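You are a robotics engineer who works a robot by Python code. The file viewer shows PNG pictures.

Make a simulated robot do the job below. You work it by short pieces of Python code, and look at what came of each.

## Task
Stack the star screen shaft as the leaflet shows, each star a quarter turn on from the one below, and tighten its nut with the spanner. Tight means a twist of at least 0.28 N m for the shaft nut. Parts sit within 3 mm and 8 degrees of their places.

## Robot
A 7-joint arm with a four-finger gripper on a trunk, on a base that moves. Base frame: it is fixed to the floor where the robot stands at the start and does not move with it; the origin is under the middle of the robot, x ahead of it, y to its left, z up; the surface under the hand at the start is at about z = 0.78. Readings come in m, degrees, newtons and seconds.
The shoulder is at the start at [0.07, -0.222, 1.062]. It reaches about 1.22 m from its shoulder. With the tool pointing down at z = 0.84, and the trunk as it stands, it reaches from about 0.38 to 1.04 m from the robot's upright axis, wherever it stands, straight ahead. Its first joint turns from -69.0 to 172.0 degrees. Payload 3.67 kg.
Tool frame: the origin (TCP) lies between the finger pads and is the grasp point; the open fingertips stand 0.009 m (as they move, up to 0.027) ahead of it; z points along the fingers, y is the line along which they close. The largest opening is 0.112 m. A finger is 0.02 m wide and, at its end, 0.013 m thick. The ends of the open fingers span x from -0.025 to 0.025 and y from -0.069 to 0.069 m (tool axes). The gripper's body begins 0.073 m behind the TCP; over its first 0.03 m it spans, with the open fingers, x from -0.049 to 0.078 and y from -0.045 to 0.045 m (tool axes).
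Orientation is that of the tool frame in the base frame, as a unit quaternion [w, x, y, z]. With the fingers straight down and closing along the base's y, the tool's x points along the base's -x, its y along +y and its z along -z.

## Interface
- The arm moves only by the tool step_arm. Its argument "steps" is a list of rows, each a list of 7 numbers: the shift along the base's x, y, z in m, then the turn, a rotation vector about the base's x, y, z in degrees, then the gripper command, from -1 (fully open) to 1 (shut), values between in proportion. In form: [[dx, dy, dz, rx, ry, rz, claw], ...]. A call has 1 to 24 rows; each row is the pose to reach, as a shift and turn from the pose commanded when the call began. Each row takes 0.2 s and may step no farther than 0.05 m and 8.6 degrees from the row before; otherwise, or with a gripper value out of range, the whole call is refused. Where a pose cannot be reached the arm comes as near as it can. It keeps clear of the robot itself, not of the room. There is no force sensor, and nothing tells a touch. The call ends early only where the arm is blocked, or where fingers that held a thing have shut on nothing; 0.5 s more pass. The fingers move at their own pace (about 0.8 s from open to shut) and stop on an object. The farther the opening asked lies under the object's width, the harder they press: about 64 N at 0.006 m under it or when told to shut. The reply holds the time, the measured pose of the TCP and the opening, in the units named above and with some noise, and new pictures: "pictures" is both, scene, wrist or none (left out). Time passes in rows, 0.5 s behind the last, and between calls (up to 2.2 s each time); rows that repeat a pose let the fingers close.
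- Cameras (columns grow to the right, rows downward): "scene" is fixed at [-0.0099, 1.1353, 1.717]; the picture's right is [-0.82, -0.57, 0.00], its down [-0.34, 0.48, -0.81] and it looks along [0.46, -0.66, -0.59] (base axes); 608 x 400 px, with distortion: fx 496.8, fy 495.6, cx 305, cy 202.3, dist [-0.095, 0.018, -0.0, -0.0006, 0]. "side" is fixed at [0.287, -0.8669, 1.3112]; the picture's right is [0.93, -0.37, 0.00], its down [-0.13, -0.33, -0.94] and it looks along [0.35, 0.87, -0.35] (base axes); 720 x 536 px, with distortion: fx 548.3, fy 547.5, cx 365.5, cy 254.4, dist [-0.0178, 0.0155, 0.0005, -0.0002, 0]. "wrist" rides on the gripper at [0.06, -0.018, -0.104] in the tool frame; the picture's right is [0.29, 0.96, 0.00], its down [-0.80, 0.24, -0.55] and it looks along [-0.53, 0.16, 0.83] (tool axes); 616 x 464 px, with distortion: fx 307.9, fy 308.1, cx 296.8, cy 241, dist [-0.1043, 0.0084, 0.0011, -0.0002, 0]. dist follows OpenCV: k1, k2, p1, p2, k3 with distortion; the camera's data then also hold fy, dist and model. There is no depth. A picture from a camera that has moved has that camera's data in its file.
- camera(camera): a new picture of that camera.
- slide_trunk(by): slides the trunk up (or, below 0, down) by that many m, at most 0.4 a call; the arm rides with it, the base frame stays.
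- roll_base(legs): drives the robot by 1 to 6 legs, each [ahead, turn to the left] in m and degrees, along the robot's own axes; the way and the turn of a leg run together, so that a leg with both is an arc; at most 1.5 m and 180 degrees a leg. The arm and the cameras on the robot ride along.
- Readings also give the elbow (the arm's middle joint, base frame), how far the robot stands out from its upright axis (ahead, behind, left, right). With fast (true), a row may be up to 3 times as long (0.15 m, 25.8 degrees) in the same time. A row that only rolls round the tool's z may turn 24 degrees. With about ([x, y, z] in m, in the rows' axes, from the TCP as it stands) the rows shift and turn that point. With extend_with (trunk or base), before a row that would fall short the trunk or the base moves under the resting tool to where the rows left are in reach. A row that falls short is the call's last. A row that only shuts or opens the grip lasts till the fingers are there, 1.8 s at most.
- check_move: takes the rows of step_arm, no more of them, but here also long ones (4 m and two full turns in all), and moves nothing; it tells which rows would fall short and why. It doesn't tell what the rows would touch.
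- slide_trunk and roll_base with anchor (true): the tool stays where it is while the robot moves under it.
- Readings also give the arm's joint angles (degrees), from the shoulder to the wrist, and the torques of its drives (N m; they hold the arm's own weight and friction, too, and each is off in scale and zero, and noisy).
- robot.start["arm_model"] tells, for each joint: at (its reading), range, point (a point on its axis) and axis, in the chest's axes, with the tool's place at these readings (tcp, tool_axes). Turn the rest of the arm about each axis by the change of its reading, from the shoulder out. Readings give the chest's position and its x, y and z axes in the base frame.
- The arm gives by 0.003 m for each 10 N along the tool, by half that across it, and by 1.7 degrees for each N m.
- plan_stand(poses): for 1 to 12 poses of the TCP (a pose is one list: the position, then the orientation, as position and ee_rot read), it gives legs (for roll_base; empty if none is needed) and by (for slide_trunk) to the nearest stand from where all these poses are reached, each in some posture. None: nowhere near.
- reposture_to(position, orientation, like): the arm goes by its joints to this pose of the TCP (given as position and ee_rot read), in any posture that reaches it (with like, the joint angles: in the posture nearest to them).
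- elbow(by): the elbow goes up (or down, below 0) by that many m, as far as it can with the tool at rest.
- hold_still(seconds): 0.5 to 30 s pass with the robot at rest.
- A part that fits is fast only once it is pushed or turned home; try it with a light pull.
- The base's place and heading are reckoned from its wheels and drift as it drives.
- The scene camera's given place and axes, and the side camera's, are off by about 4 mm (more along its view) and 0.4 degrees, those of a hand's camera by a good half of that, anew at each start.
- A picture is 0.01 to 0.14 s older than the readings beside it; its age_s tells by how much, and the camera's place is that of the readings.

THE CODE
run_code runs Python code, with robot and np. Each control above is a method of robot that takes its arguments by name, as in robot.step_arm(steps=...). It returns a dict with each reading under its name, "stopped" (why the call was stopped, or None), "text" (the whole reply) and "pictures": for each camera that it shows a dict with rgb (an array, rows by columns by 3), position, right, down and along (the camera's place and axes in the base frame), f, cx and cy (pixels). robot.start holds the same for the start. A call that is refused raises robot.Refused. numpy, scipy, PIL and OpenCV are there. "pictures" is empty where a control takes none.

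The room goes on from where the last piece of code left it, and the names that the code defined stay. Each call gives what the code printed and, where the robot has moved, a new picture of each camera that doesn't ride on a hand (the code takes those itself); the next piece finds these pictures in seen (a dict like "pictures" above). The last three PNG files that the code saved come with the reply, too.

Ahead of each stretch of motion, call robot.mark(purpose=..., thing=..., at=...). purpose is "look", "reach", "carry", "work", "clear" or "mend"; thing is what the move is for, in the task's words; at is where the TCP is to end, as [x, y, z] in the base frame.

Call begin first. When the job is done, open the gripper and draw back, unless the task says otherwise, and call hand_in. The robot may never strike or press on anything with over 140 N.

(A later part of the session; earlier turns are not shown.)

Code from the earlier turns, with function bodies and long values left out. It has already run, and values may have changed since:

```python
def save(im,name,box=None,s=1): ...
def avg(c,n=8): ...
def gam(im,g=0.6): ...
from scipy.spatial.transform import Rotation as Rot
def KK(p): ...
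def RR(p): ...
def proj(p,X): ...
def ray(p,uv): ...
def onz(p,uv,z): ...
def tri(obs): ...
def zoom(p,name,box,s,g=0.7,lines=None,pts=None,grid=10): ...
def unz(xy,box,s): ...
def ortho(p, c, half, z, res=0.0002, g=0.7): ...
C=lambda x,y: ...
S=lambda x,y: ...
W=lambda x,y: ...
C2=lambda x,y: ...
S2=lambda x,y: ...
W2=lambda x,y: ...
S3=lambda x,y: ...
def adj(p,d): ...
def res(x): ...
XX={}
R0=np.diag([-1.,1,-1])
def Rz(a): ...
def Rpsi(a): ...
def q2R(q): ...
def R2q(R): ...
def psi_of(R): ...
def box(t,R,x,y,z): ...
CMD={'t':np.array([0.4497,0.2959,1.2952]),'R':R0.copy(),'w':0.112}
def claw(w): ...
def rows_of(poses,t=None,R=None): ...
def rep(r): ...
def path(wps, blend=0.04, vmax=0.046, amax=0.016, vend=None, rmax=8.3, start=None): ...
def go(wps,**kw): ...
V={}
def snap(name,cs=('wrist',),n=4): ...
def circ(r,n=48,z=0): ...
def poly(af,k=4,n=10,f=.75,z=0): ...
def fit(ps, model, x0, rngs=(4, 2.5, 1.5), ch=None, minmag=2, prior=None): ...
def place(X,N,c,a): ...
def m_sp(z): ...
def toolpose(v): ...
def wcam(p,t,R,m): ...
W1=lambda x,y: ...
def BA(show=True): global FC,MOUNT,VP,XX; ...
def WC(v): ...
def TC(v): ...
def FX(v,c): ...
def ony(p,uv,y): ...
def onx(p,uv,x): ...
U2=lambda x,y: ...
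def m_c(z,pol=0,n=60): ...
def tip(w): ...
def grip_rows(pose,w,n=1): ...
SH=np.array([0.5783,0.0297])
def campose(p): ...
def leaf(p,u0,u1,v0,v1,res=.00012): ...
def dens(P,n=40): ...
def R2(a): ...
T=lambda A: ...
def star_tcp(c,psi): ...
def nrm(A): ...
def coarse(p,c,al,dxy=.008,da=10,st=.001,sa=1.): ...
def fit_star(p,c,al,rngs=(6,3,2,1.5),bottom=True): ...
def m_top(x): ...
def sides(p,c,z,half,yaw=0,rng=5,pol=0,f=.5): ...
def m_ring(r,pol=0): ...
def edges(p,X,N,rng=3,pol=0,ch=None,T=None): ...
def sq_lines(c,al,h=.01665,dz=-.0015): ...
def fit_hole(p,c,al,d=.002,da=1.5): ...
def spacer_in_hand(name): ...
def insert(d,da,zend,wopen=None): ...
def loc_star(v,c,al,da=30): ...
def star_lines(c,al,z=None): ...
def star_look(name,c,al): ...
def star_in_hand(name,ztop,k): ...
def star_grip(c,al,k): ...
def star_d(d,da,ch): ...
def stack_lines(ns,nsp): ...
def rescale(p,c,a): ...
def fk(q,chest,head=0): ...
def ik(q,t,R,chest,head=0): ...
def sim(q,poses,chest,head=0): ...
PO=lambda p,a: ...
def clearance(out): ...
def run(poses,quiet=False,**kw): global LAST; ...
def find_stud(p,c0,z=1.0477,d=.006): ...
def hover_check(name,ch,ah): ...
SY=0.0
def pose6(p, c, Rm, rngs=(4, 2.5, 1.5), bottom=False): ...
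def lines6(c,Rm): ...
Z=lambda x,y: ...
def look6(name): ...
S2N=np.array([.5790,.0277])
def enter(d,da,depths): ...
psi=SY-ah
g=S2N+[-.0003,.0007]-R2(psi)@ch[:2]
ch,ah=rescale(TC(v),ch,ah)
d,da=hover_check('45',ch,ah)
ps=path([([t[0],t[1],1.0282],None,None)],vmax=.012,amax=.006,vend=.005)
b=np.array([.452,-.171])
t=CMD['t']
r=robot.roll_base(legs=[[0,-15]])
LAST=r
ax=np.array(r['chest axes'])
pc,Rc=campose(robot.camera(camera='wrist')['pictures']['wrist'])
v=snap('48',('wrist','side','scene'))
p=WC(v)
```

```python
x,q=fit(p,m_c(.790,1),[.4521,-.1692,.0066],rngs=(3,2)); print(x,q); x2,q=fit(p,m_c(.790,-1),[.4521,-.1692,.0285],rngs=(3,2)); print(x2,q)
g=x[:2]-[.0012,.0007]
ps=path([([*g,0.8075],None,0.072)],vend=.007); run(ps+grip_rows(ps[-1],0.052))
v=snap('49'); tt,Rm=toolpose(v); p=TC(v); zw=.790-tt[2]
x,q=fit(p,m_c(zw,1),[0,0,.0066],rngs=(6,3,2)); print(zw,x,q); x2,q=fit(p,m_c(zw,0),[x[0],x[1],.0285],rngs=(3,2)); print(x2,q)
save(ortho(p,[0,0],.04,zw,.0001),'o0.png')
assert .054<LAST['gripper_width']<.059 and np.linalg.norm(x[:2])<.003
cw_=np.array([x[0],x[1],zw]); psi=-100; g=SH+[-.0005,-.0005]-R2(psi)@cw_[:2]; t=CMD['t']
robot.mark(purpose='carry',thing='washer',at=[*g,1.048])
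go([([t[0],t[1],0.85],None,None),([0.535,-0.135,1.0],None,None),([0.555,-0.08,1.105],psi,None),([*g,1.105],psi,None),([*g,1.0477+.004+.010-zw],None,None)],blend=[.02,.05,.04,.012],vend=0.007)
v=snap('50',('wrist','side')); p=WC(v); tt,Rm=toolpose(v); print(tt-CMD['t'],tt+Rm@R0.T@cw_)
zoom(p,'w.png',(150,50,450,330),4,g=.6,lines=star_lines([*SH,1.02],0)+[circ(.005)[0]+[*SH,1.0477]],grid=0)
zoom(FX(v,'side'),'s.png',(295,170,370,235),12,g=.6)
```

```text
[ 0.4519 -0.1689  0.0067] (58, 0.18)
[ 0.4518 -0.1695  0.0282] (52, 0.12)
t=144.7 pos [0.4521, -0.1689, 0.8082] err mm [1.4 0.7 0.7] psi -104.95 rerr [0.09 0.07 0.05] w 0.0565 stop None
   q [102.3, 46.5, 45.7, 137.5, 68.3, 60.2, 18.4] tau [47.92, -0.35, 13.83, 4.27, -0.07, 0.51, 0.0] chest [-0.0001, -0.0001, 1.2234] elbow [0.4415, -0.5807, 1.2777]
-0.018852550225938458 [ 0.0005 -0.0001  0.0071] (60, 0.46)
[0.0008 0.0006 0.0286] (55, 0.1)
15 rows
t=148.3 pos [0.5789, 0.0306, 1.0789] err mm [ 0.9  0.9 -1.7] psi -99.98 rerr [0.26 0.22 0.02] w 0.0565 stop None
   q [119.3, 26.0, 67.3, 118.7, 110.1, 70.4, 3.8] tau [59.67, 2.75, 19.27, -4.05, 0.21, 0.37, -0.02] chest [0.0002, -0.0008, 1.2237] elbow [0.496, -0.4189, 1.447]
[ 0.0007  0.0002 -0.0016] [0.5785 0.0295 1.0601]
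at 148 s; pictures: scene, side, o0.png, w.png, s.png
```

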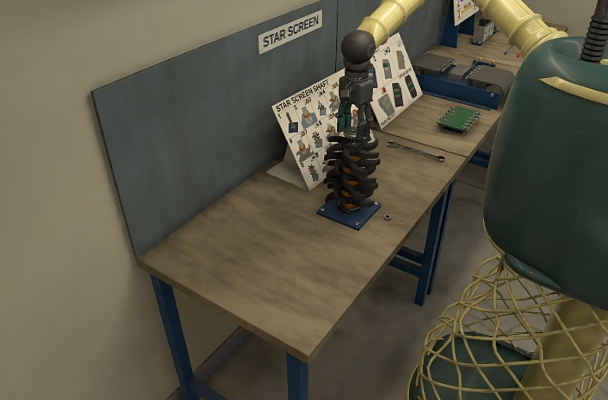

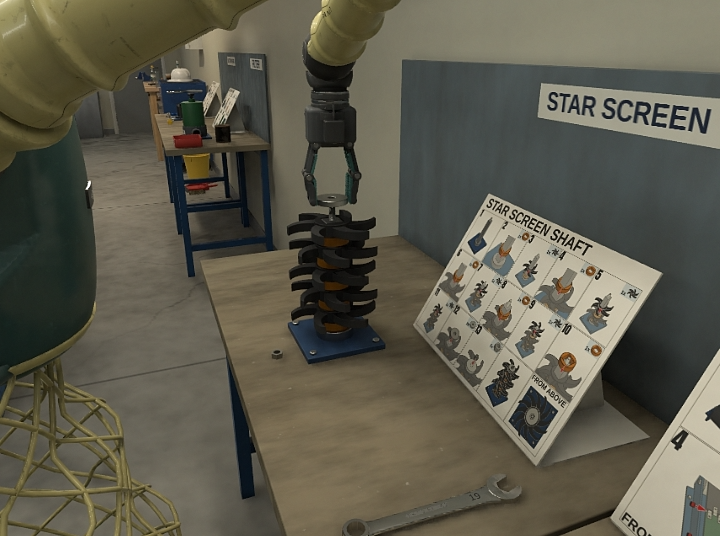

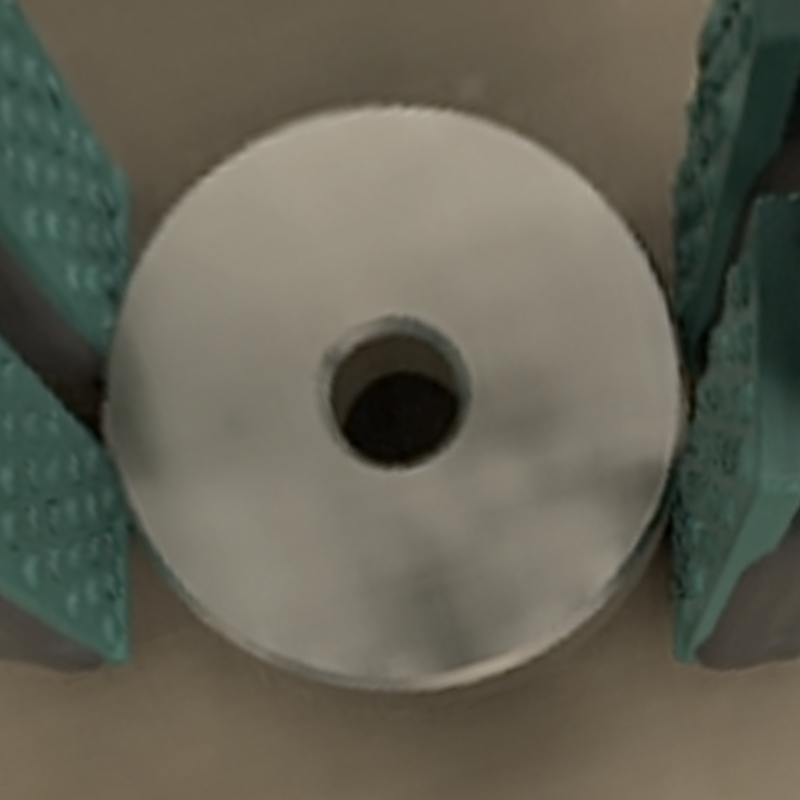

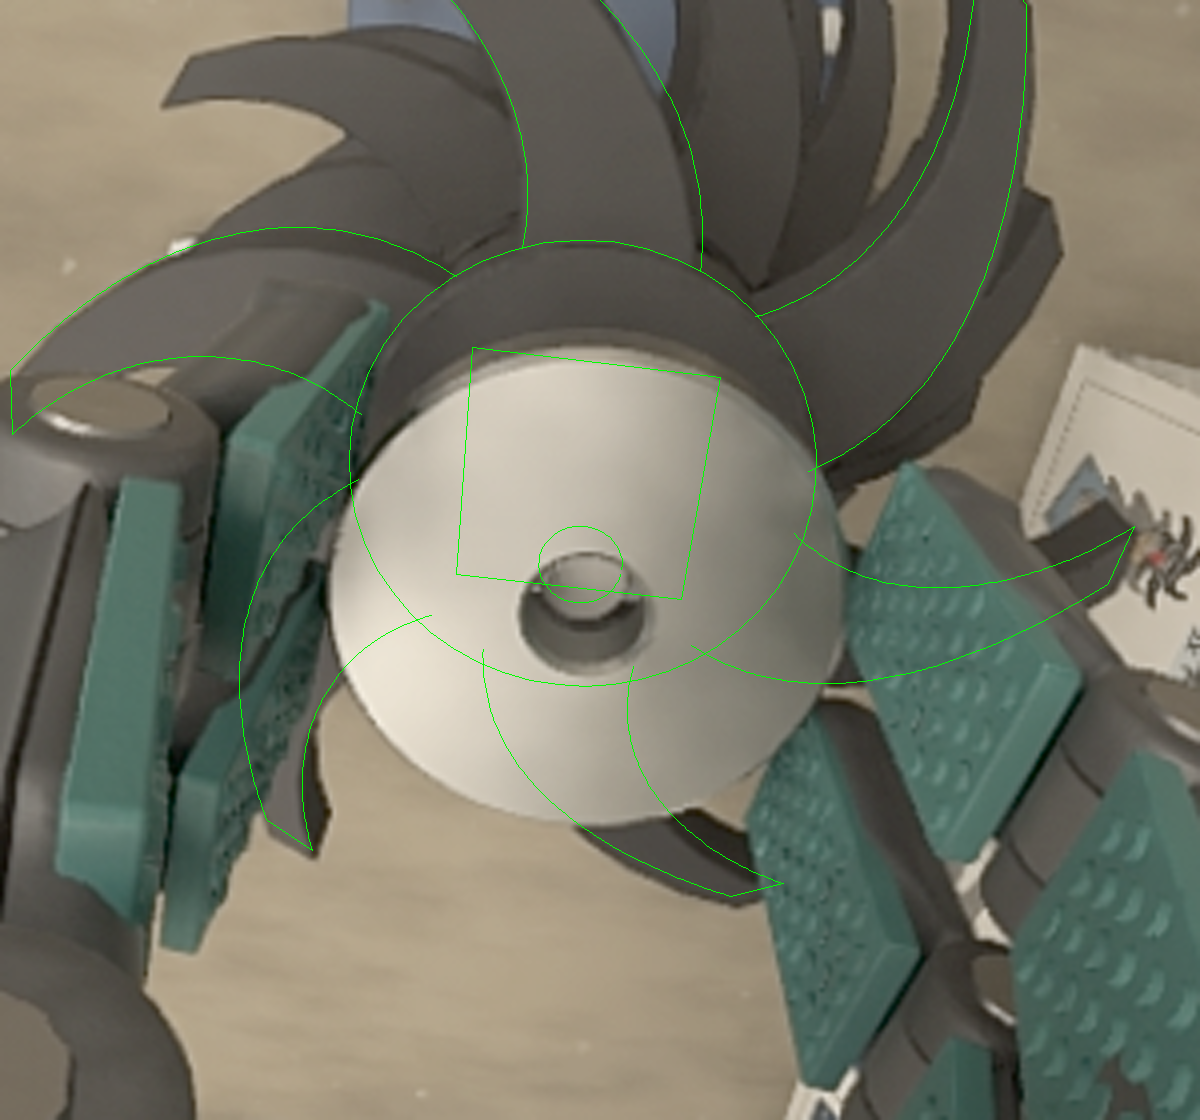

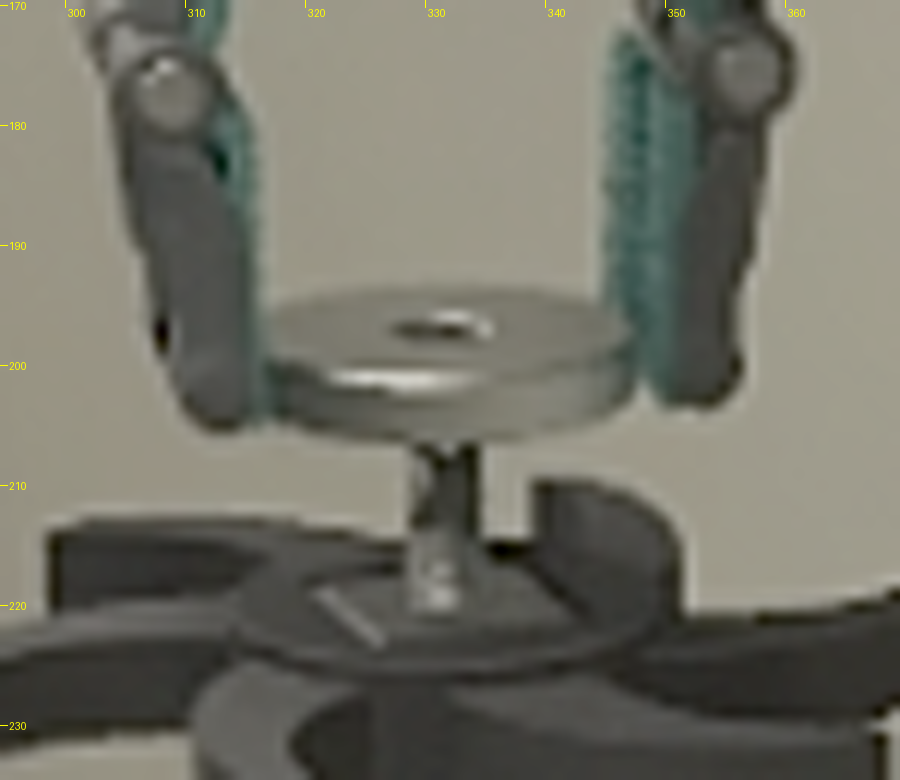

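```python
zt=tt[2]+zw
xw,q=fit(p,m_c(zt-.001,0),[.5792,.029,.0066],rngs=(2,1.5),prior=[1,1,.0002]); print(xw,q)
X,N=circ(.005,72); m=N[:,1]<-.25
xs,q=fit(p,lambda x:(X[m]+[x[0],x[1],1.0477],N[m],0),[.5787,.029],rngs=(1.2,1.)); print(xs,q)
u=proj(p,[*SH,1.055]).astype(int); bx=(u[0]-25,u[1]-25,u[0]+25,u[1]+25)
save(np.hstack([zoom(p,None,bx,14,grid=0),zoom(p,None,bx,14,grid=0,lines=[m_c(zt-.001)(xw)[0],m_c(zt-.008)(xw)[0],X+[*xs,1.0477],X*1.2+[*xs,1.0467]])]),'w.png')
```

```text
[0.5789 0.0294 0.007 ] (32, 0.16)
[0.5789 0.0278] (10, 0.11)
at 148 s; pictures: w.png
```

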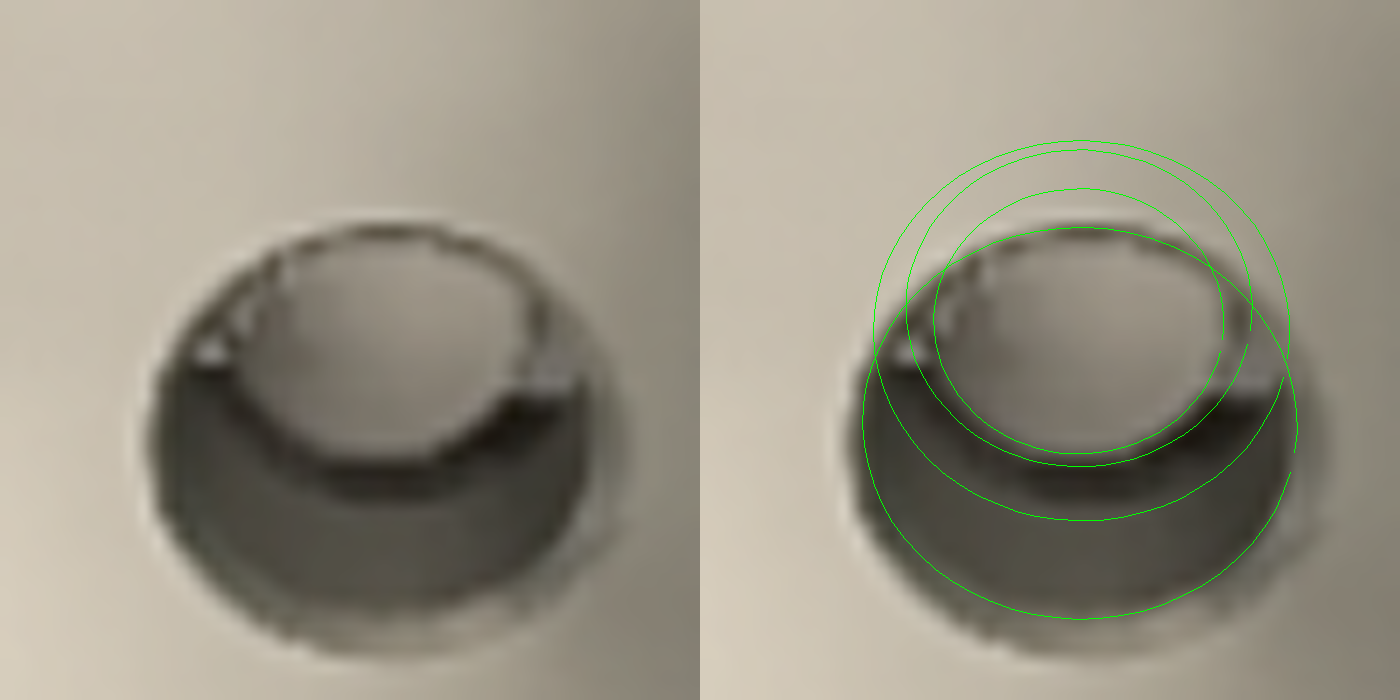

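```python
enter(np.array([.0001,-.0013]),0,(0,.002,.005,.009))
v=snap('51',('wrist','side')); p=WC(v)
zoom(p,'w.png',bx,12,grid=0); zoom(FX(v,'side'),'s.png',(295,170,370,235),12,g=.6)
```

```text
t=149.4 pos [0.5799, 0.0299, 1.0709] err mm [ 1.8  1.5 -0.7] psi -99.98 rerr [0.26 0.22 0.02] w 0.0565 stop None
   q [118.9, 26.0, 66.9, 118.8, 109.5, 69.9, 3.9] tau [61.36, 1.68, 19.29, -5.96, -0.06, 0.38, 0.04] chest [0.0004, -0.0008, 1.2237] elbow [0.4975, -0.4177, 1.4469]
at 149 s; pictures: scene, side, w.png, s.png
```

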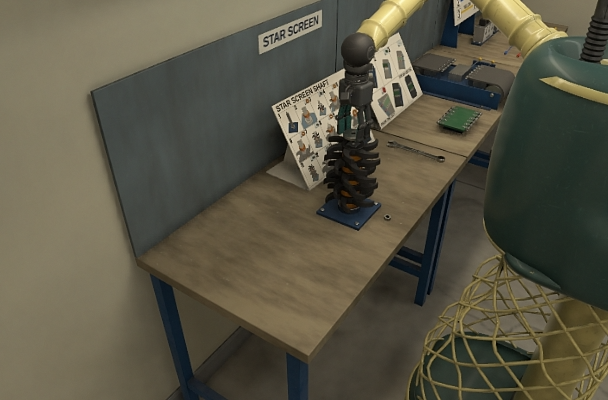

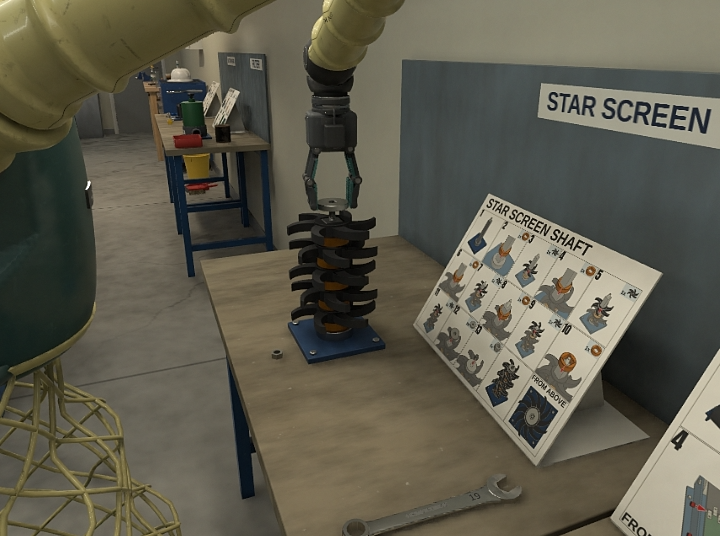

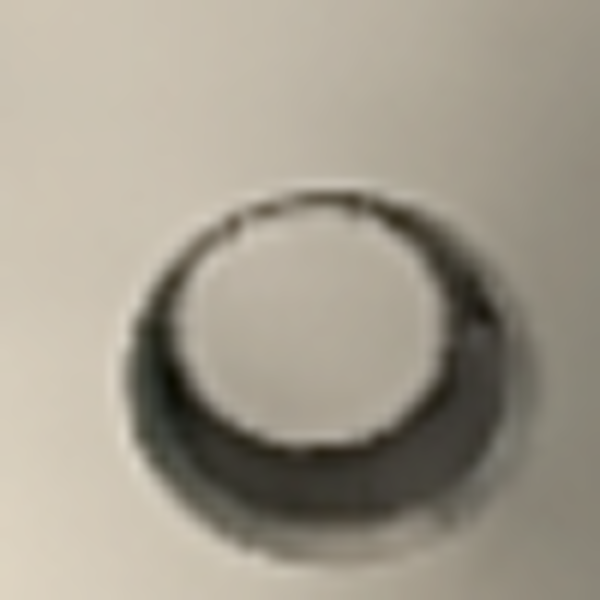

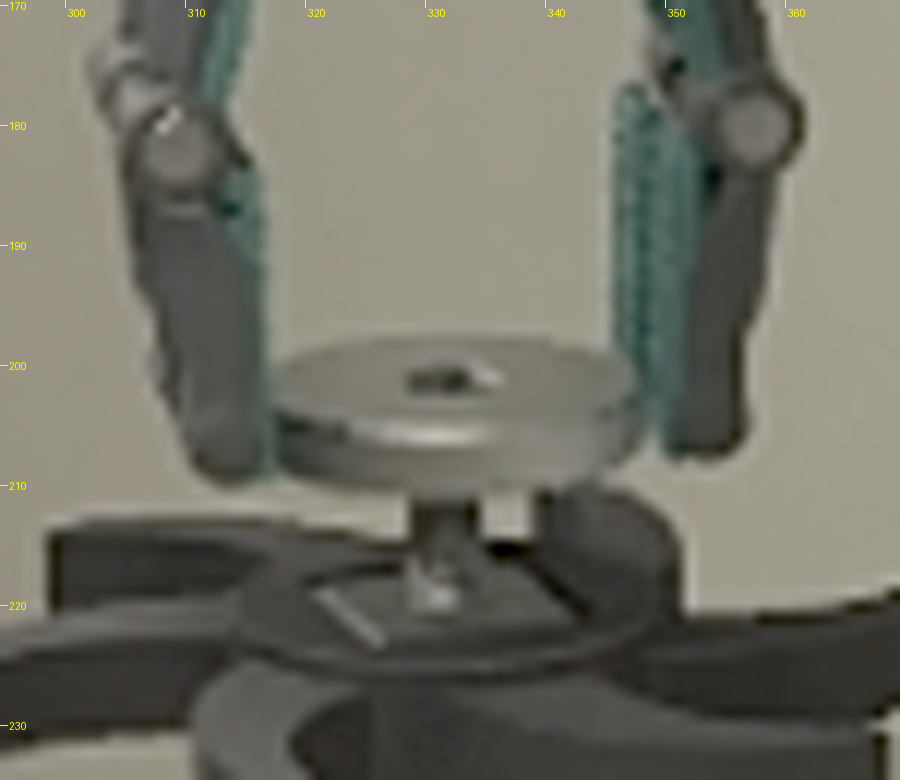

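```python
t=CMD['t']; ps=path([([t[0],t[1],1.049],None,None)],vmax=.01,amax=.006,vend=.004); run(ps+grip_rows(ps[-1],.072))
v=snap('52',('wrist','side','scene')); p=WC(v); xs,q=find_stud(p,SH); print('stud',xs,q,toolpose(v)[0]-CMD['t']); WCMD=CMD['t'].copy()
zoom(FX(v,'side'),'s.png',(295,170,370,235),12,g=.6,lines=[circ(.0285)[0]+[*SH,z] for z in(1.02,1.0285)])
def m_hex(z):
    def m(x):
        a,b=poly(x[3],6,6,.6); X,N=place(a,b,[x[0],x[1],z],x[2]); return X,N,-1
    return m
ims=[]
for n in('12','26','11','47'):
    pp=WC(V[n]); x,q=fit(pp,m_hex(.791),[*XX['nut'][:2],35,.019],rngs=(5,3,2)); print(n,x,q); ims.append(ortho(pp,XX['nut'],.02,.791,.0001))
save(np.hstack(ims),'o.png')
zoom(FX(v,'side'),'s2.png',(262,340,292,370),24,g=.6,lines=[circ(.011,6)[0][[0,1,2,3,4,5,0]]@Rz(5).T+[*XX['nut'][:2],z] for z in(.7805,.791)])
```

```text
t=150.9 pos [0.5791, 0.0292, 1.0467] err mm [ 1.   0.8 -2.3] psi -99.98 rerr [0.26 0.22 0.02] w 0.0719 stop None
   q [117.7, 25.6, 65.5, 119.1, 107.5, 68.4, 4.7] tau [58.09, 2.8, 18.11, -3.92, 0.16, 0.52, 0.02] chest [0.0001, -0.0008, 1.2237] elbow [0.5036, -0.4184, 1.4369]
stud [0.5784 0.0284 0.005 ] (60, 0.1) [ 0.0008  0.0001 -0.0008]
12 [ 0.459   0.0028 43.5286  0.0193] (36, 0.08)
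26 [ 0.4594  0.0033 42.9691  0.0192] (36, 0.02)
11 [ 0.4587  0.0015 42.6517  0.0193] (36, 0.09)
47 [ 0.4595  0.0009 42.768   0.0193] (36, 0.08)
at 151 s; pictures: scene, side, s.png, o.png, s2.png
```

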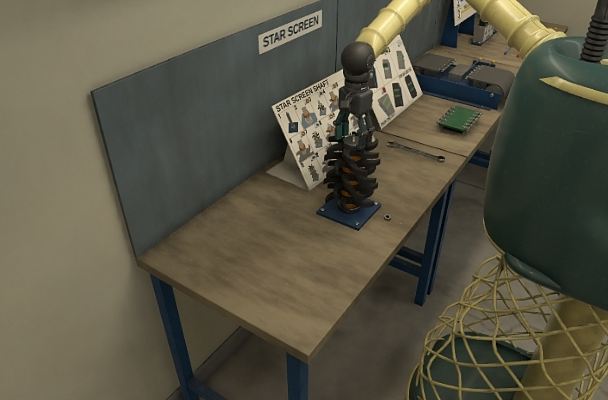

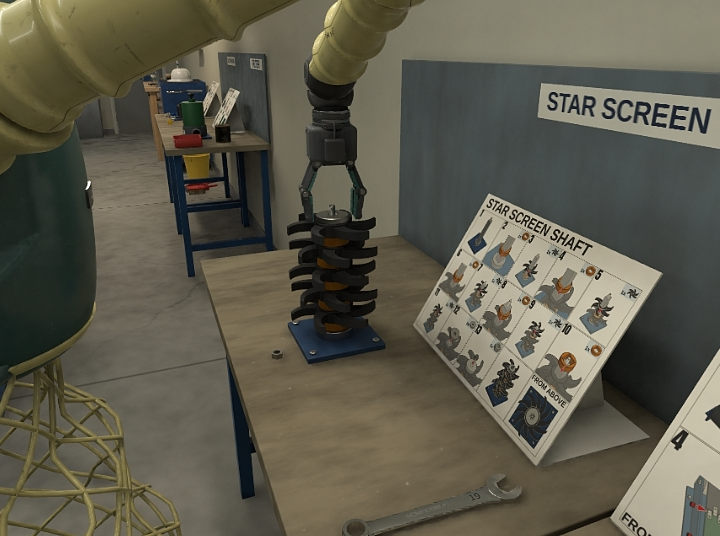

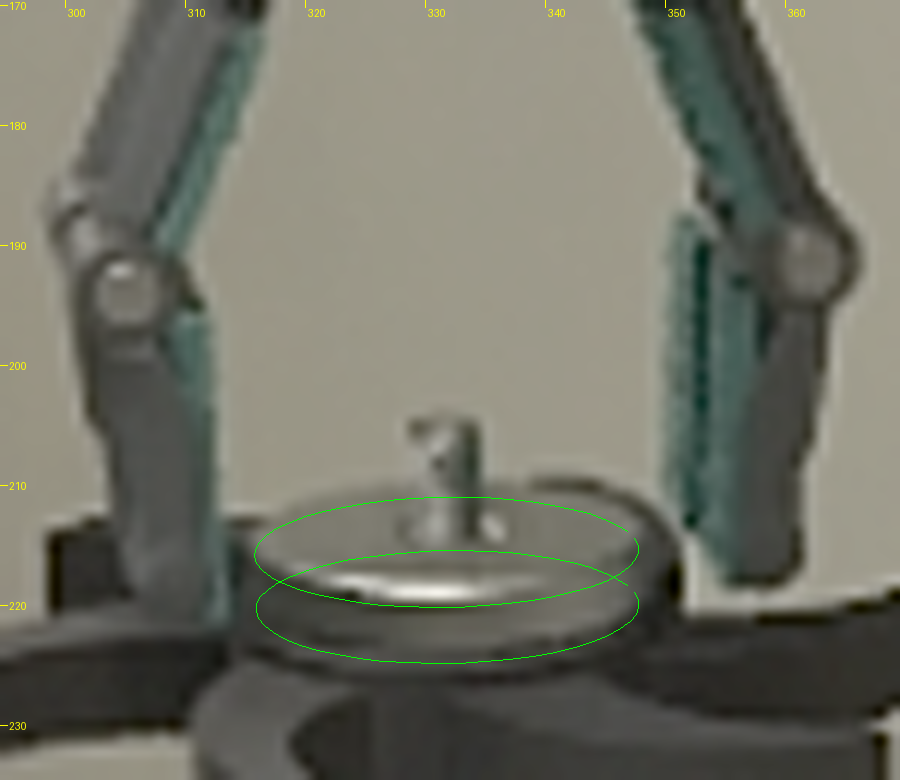

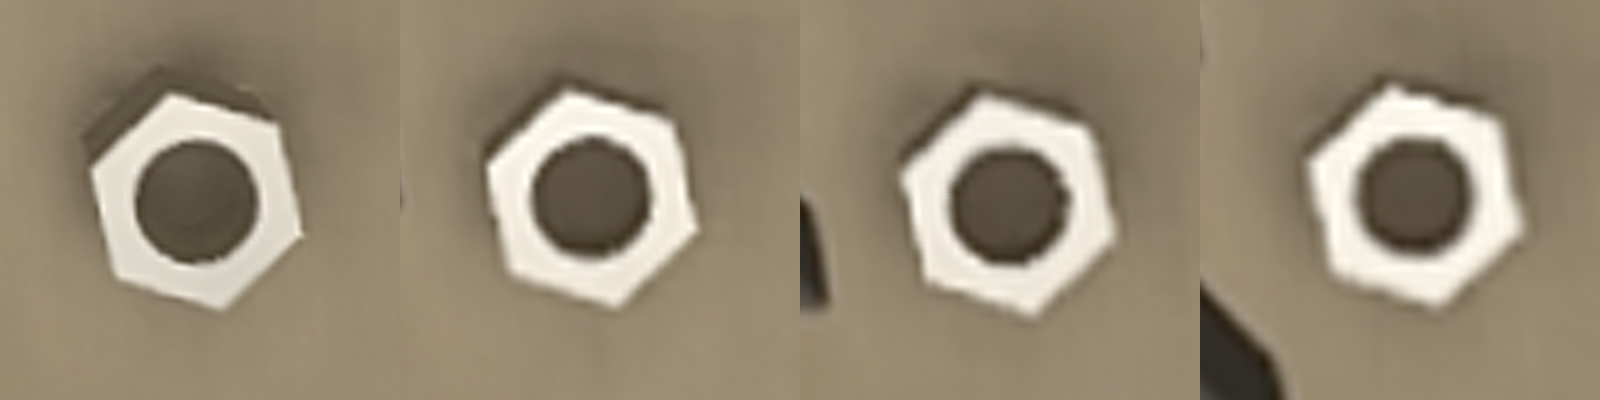

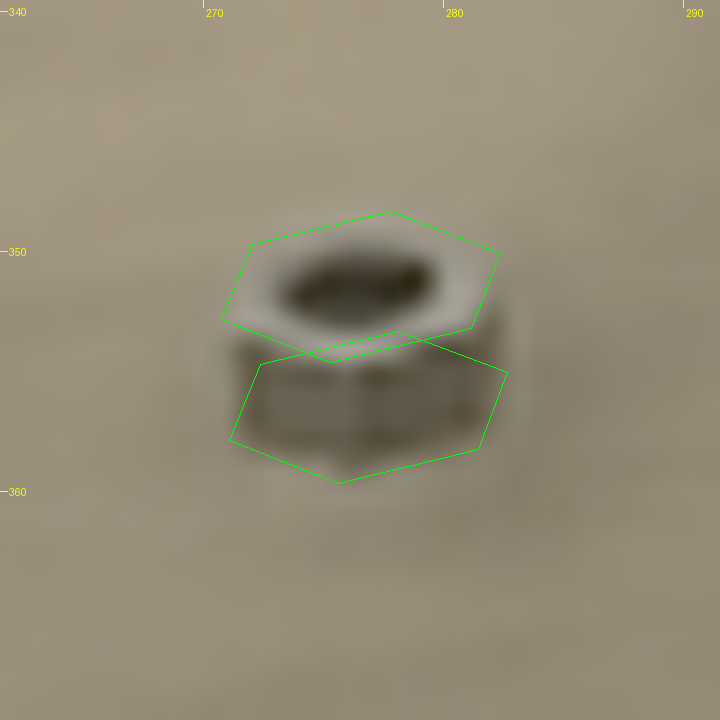

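```python
NUT=np.array([.4592,.0020]); e=np.array([np.cos(np.radians(13)),np.sin(np.radians(13)),0])
RN=Rot.from_rotvec(np.radians(-6)*np.cross([0,0,1],e)).as_matrix()@Rpsi(-77); up=-RN[:,2]
G=np.array([*NUT,.7842])+.0268*up; t=CMD['t']; print(G,up)
robot.mark(purpose='reach',thing='shaft nut',at=list(G))
go([([t[0],t[1],1.095],None,.072),([*(G-.022*e)[:2],1.095],RN,.03),([*(G-.018*e)[:2],0.93],RN,.03),(G+.025*up-.002*e,RN,.03)],blend=[.02,.04,.04],vend=.008)
v=snap('53',('wrist','side','scene')); p=WC(v); tt,Rm=toolpose(v); print(tt-CMD['t'])
x,q=fit(p,m_hex(.791),[*NUT,43,.019],rngs=(5,3,2)); print(x,q)
def hex_lines(c,al): return [circ(.011,6)[0][[0,1,2,3,4,5,0]]@Rz(al-30).T+c]
zoom(p,'w.png',(0,0,616,400),2,grid=0,lines=hex_lines([x[0],x[1],.791],x[2]))
zoom(FX(v,'side'),'s.png',(215,190,385,375),5,g=.6)
```

```text
[0.4565 0.0014 0.8109] [-0.1018 -0.0235  0.9945]
14 rows
t=154.1 pos [0.4522, 0.0029, 0.8347] err mm [ 0.2  2.6 -1. ] psi -77.07 rerr [ 0.51  0.26 -0.04] w 0.0297 stop None
   q [103.0, 22.2, 52.6, 134.7, 68.3, 59.5, 13.2] tau [56.24, 3.1, 15.53, 2.34, -0.26, 0.31, 0.1] chest [-0.0005, -0.0012, 1.2219] elbow [0.5523, -0.392, 1.3141]
[ 0.0007  0.0013 -0.0009]
[ 0.459   0.0025 43.5052  0.0192] (36, 0.01)
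at 154 s; pictures: scene, side, w.png, s.png
```

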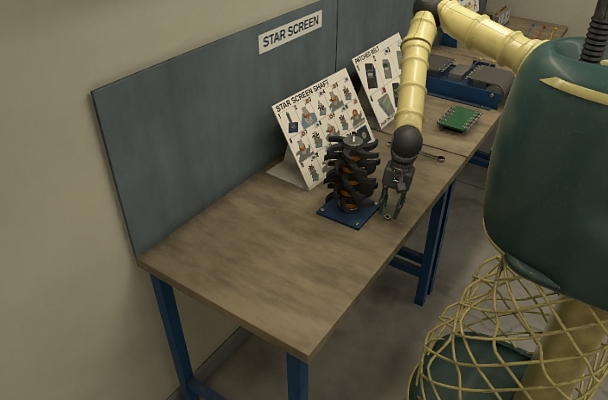

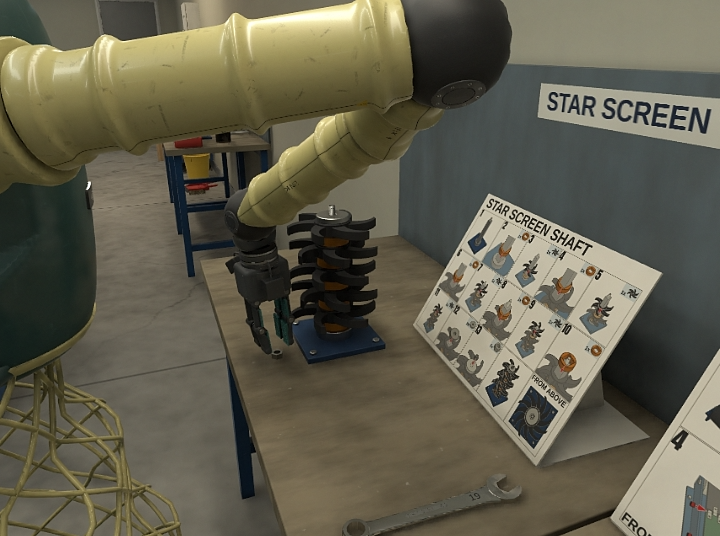

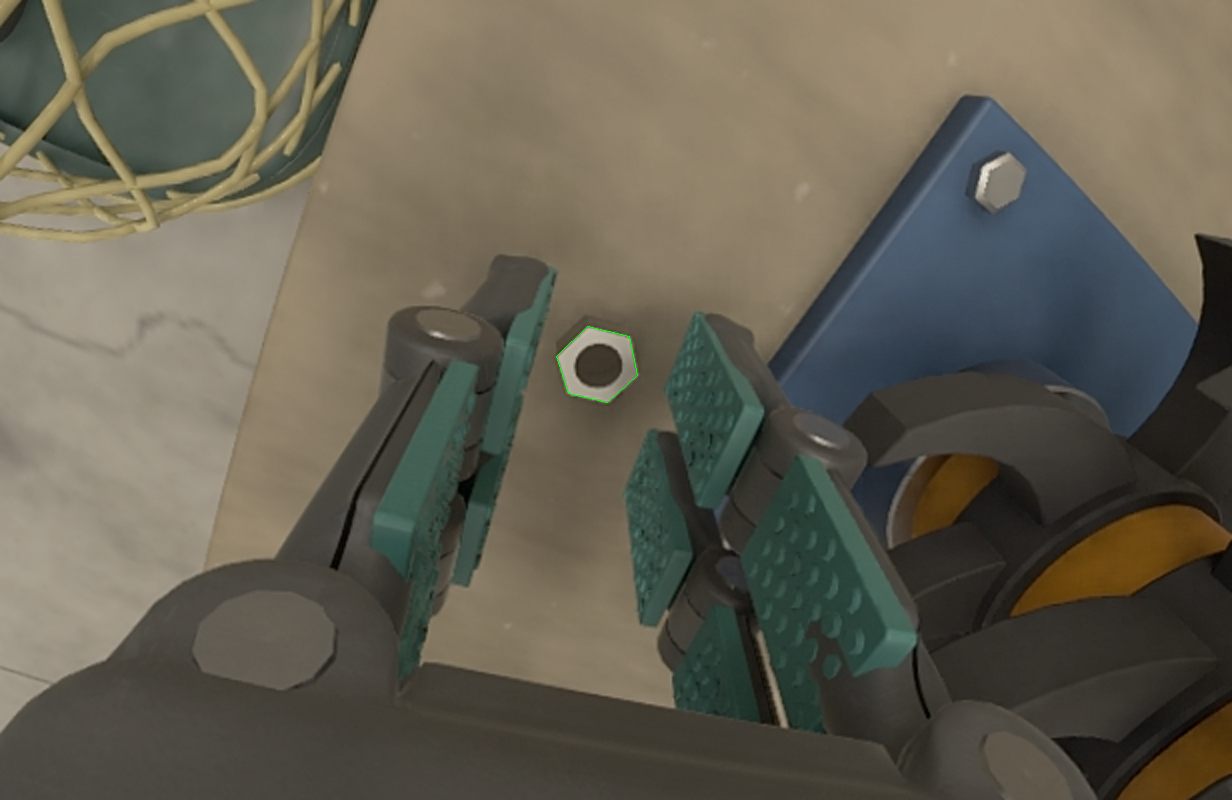

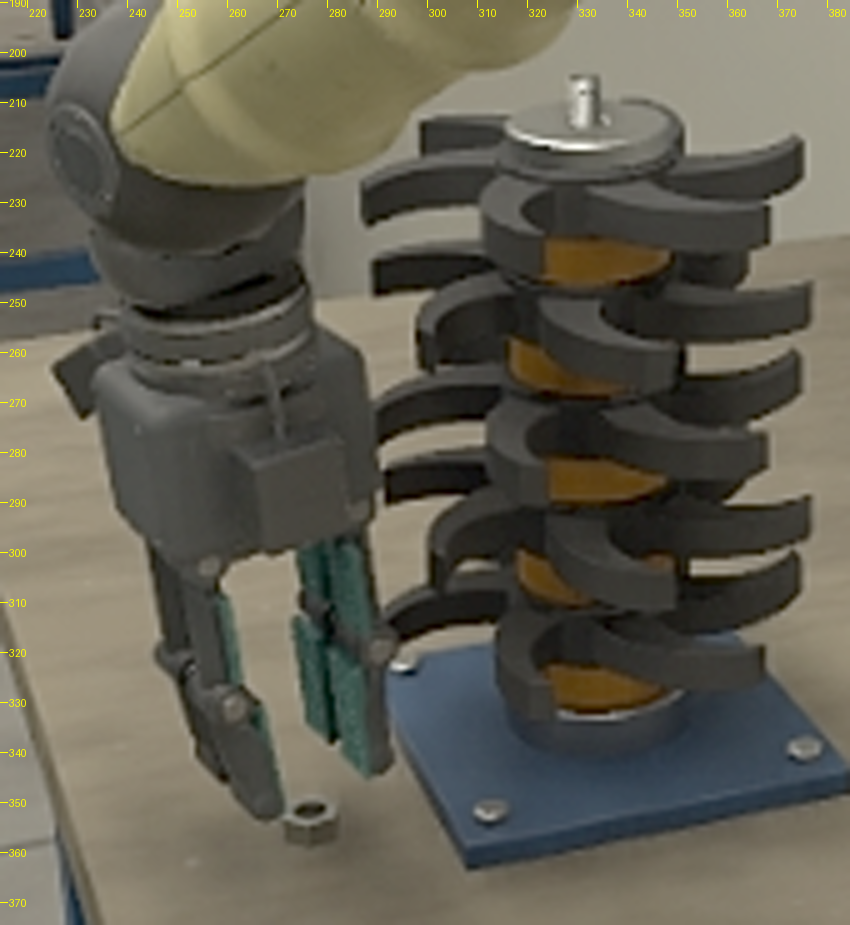

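```python
G2=G+[-.0013,-.0005,0]
ps=path([(G2,RN,.03)],vend=.005); run(ps+grip_rows(ps[-1],.0122))
v=snap('54',('wrist','side')); p=WC(v); tt,Rm=toolpose(v); print(tt-CMD['t'])
x,q=fit(p,m_hex(.791),[*NUT,43,.019],rngs=(5,3,2)); print(x,q,Rm.T@(np.array([x[0],x[1],.791])-tt))
zoom(p,'w.png',(240,120,360,250),7,grid=0,lines=hex_lines([x[0],x[1],.791],x[2]))
zoom(FX(v,'side'),'s.png',(245,315,310,375),12,g=.6)
```

```text
t=155.8 pos [0.4554, 0.0028, 0.8103] err mm [ 0.2  1.9 -0.6] psi -77.07 rerr [ 0.51  0.26 -0.04] w 0.0167 stop None
   q [100.9, 21.6, 51.2, 133.2, 65.7, 58.7, 13.8] tau [55.85, 3.57, 13.79, 3.27, 0.0, 0.32, 0.05] chest [-0.0005, -0.0013, 1.2219] elbow [0.5605, -0.3854, 1.2952]
[ 0.      0.0009 -0.0005]
[ 0.458   0.0024 42.6451  0.0193] (26, 0.11) [-0.0002  0.0008  0.0196]
at 156 s; pictures: scene, side, w.png, s.png
```

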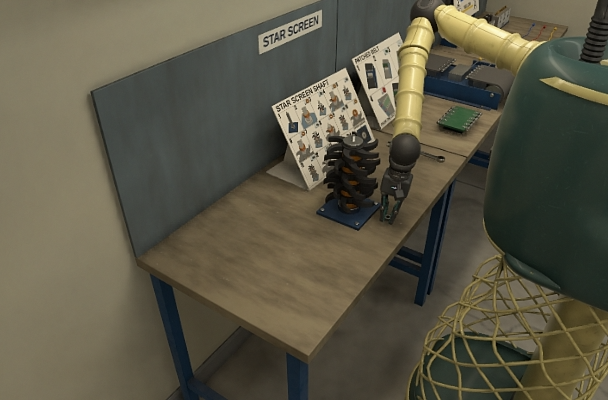

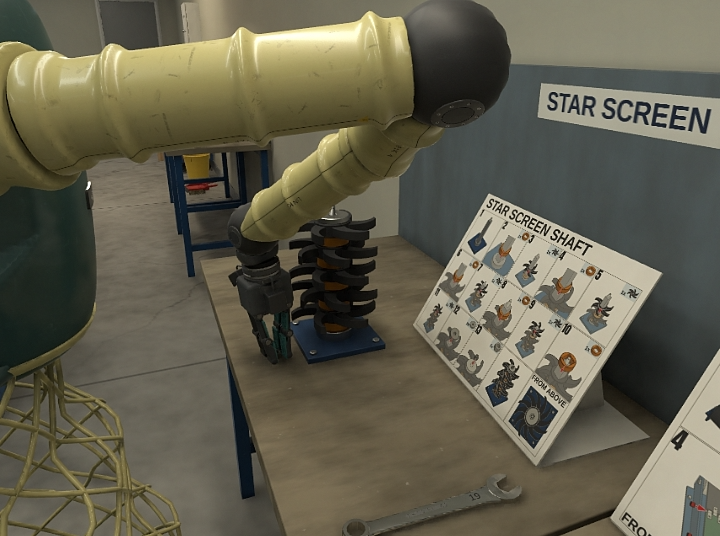

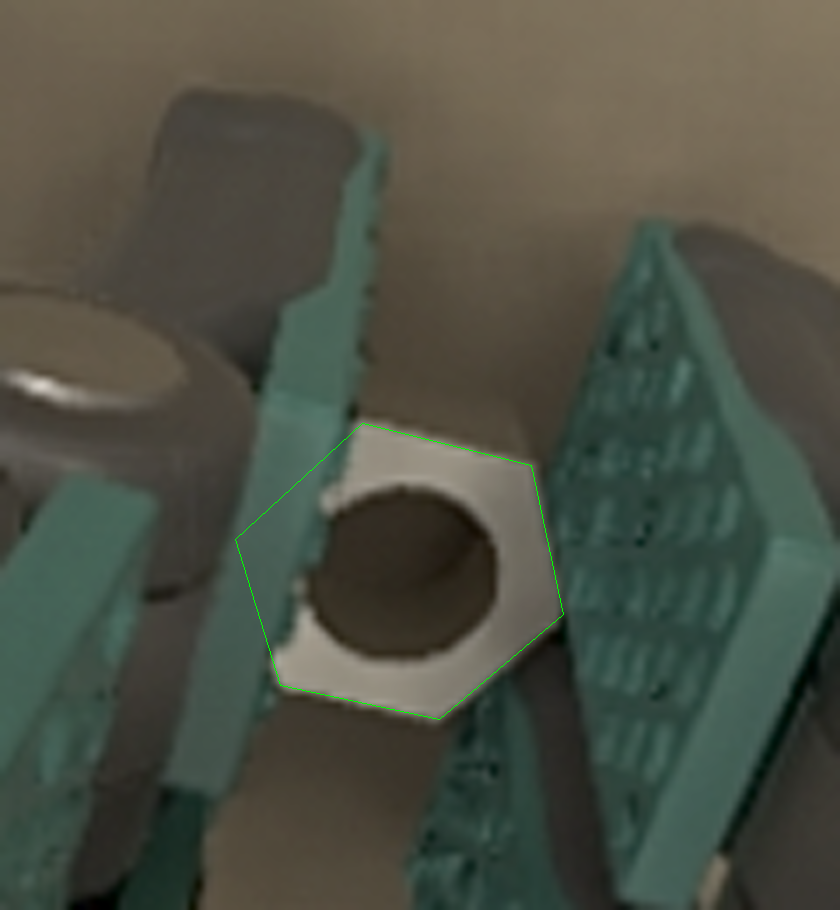

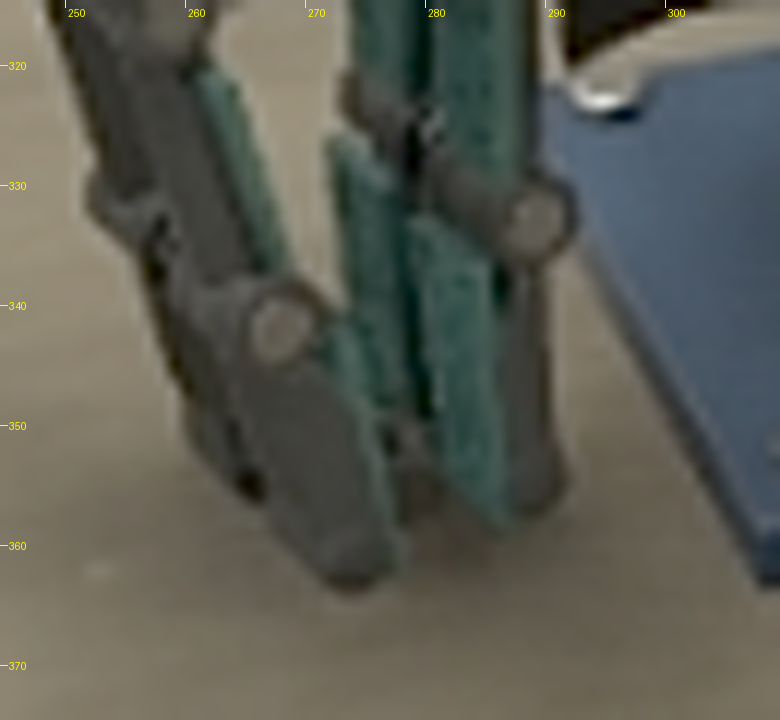

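```python
STUD=np.array([.5784,.0284]); cn=np.array([.0002,.0006,-.0196]); psi=65
g=STUD-[.0008,.0003]; t=CMD['t']
tl=lambda a:Rot.from_rotvec(np.radians(-a)*np.cross([0,0,1],e)).as_matrix()
robot.mark(purpose='carry',thing='shaft nut',at=[*g,1.076])
go([(G2+.04*up-.004*e,RN,None),([*(G-.018*e)[:2],0.93],tl(6)@Rpsi(-65),None),([*(G-.018*e)[:2],1.105],tl(3)@Rpsi(0),None),([*g,1.105],psi,None),([*g,1.085],psi,None)],blend=[.02,.04,.04,.01],vend=.007)
v=snap('55',('wrist','side','scene'),6); p=WC(v); tt,Rm=toolpose(v); print(tt-CMD['t'])
zn=tt[2]-.0196
x,q=fit(p,m_hex(zn),[*(tt+Rm@R0.T@cn)[:2],psi,.019],rngs=(3,2)); print(x,q,Rm.T@(np.array([x[0],x[1],zn])-tt))
zoom(p,'w.png',(240,110,360,240),7,grid=0,lines=hex_lines([x[0],x[1],zn],x[2])+[circ(.005)[0]+[*STUD,1.0477],circ(.0285)[0]+[*STUD,1.0305],circ(.0075)[0]+[*STUD,1.0305]])
zoom(FX(v,'side'),'s.png',(300,170,365,230),12,g=.6)
```

```text
24 rows
t=160.9 pos [0.579, 0.0297, 1.0844] err mm [ 1.4  1.6 -0.6] psi 64.93 rerr [ 0.    0.   -0.07] w 0.016 stop None
   q [112.7, 28.3, 75.5, 118.7, 106.2, 77.9, -158.9] tau [59.25, 2.54, 19.66, -3.72, 0.04, 0.41, 0.01] chest [-0.0004, -0.0015, 1.2217] elbow [0.5119, -0.4361, 1.3973]
[0.0011 0.0008 0.    ]
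[ 0.5784  0.0288 65.0005  0.0204] (26, 0.23) [0.0002 0.0003 0.0196]
at 161 s; pictures: scene, side, w.png, s.png
```

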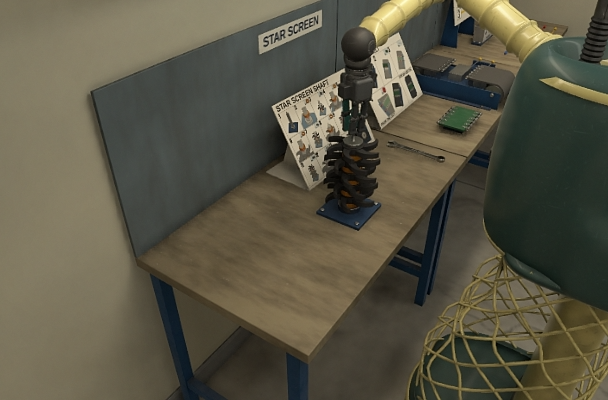

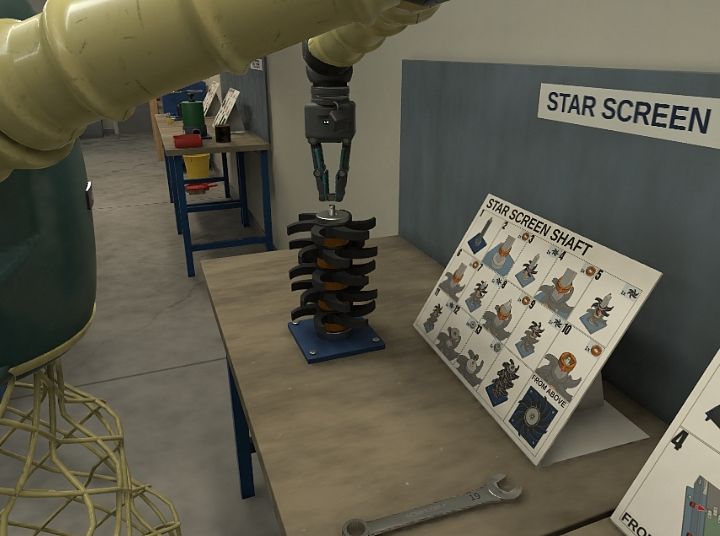

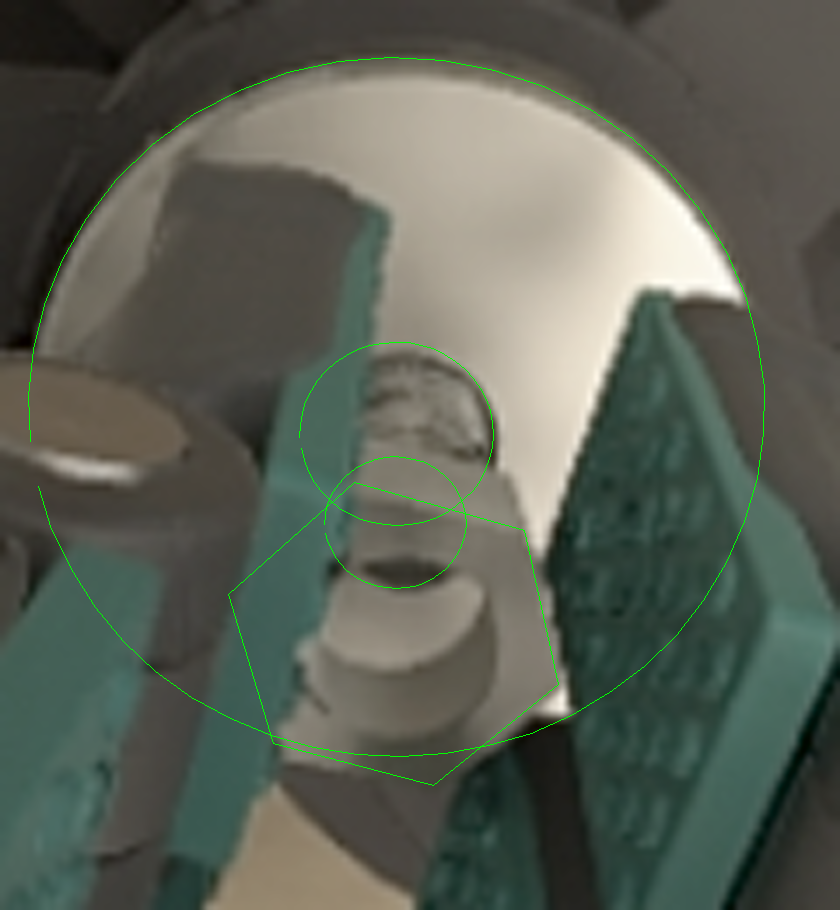

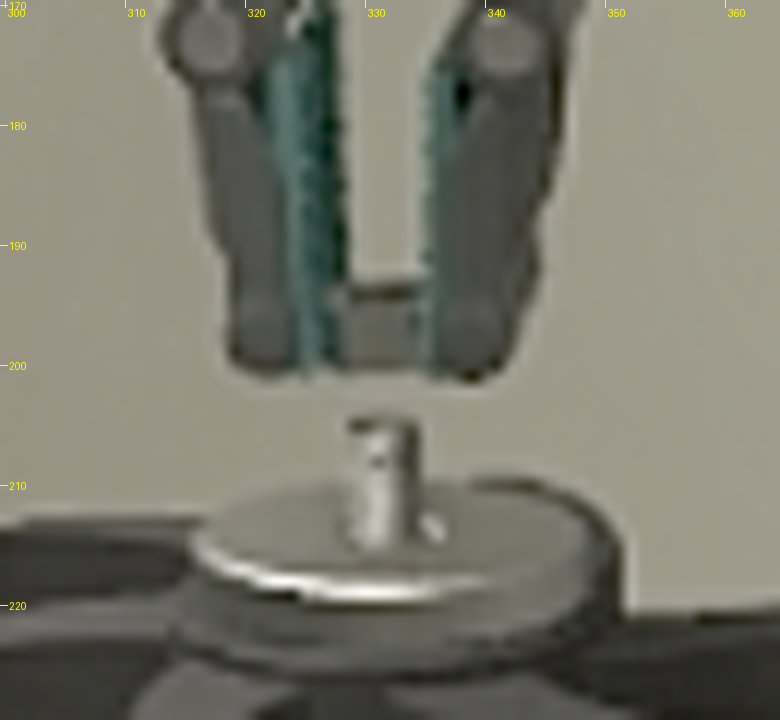

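```python
p2=WC(V['52']); xw2,q=fit(p2,m_c(1.0305,-1),[*STUD,.028],rngs=(4,2,1.5)); print('washer before',xw2,q)
X,N=circ(1,120); a=(np.degrees(np.arctan2(N[:,1],N[:,0]))-(psi+180)+180)%360-180; m=(a>-65)&(a<80)
xw,q=fit(p,lambda x:(X[m]*x[2]+[x[0],x[1],1.0305],N[m],-1),xw2,rngs=(4,2,1.5),prior=[1,1,.0001]); print('washer now',xw,q)
print('stud now',xs[:2]+xw[:2]-xw2[:2])
m2=~((a>30)&(a<150))
xn,q=fit(p,lambda x:(X[m2]*x[2]+[x[0],x[1],zn],N[m2],1),[.5785,.029,.0062],rngs=(3,2,1.5)); print('nut',xn,q,tt)
save(np.hstack([ortho(p2,STUD,.035,1.0305,.0001),ortho(p,STUD,.035,1.0305,.0001)]),'o.png')
save(ortho(p,STUD,.02,zn,.00005),'o2.png')
```

```text
washer before [0.5791 0.0286 0.0283] (54, 0.14)
washer now [0.5789 0.0303 0.0293] (43, 0.19)
stud now [0.5781 0.03  ]
nut [0.5776 0.0289 0.0057] (62, 0.16) [0.5787 0.0289 1.085 ]
at 161 s; pictures: o.png, o2.png
```

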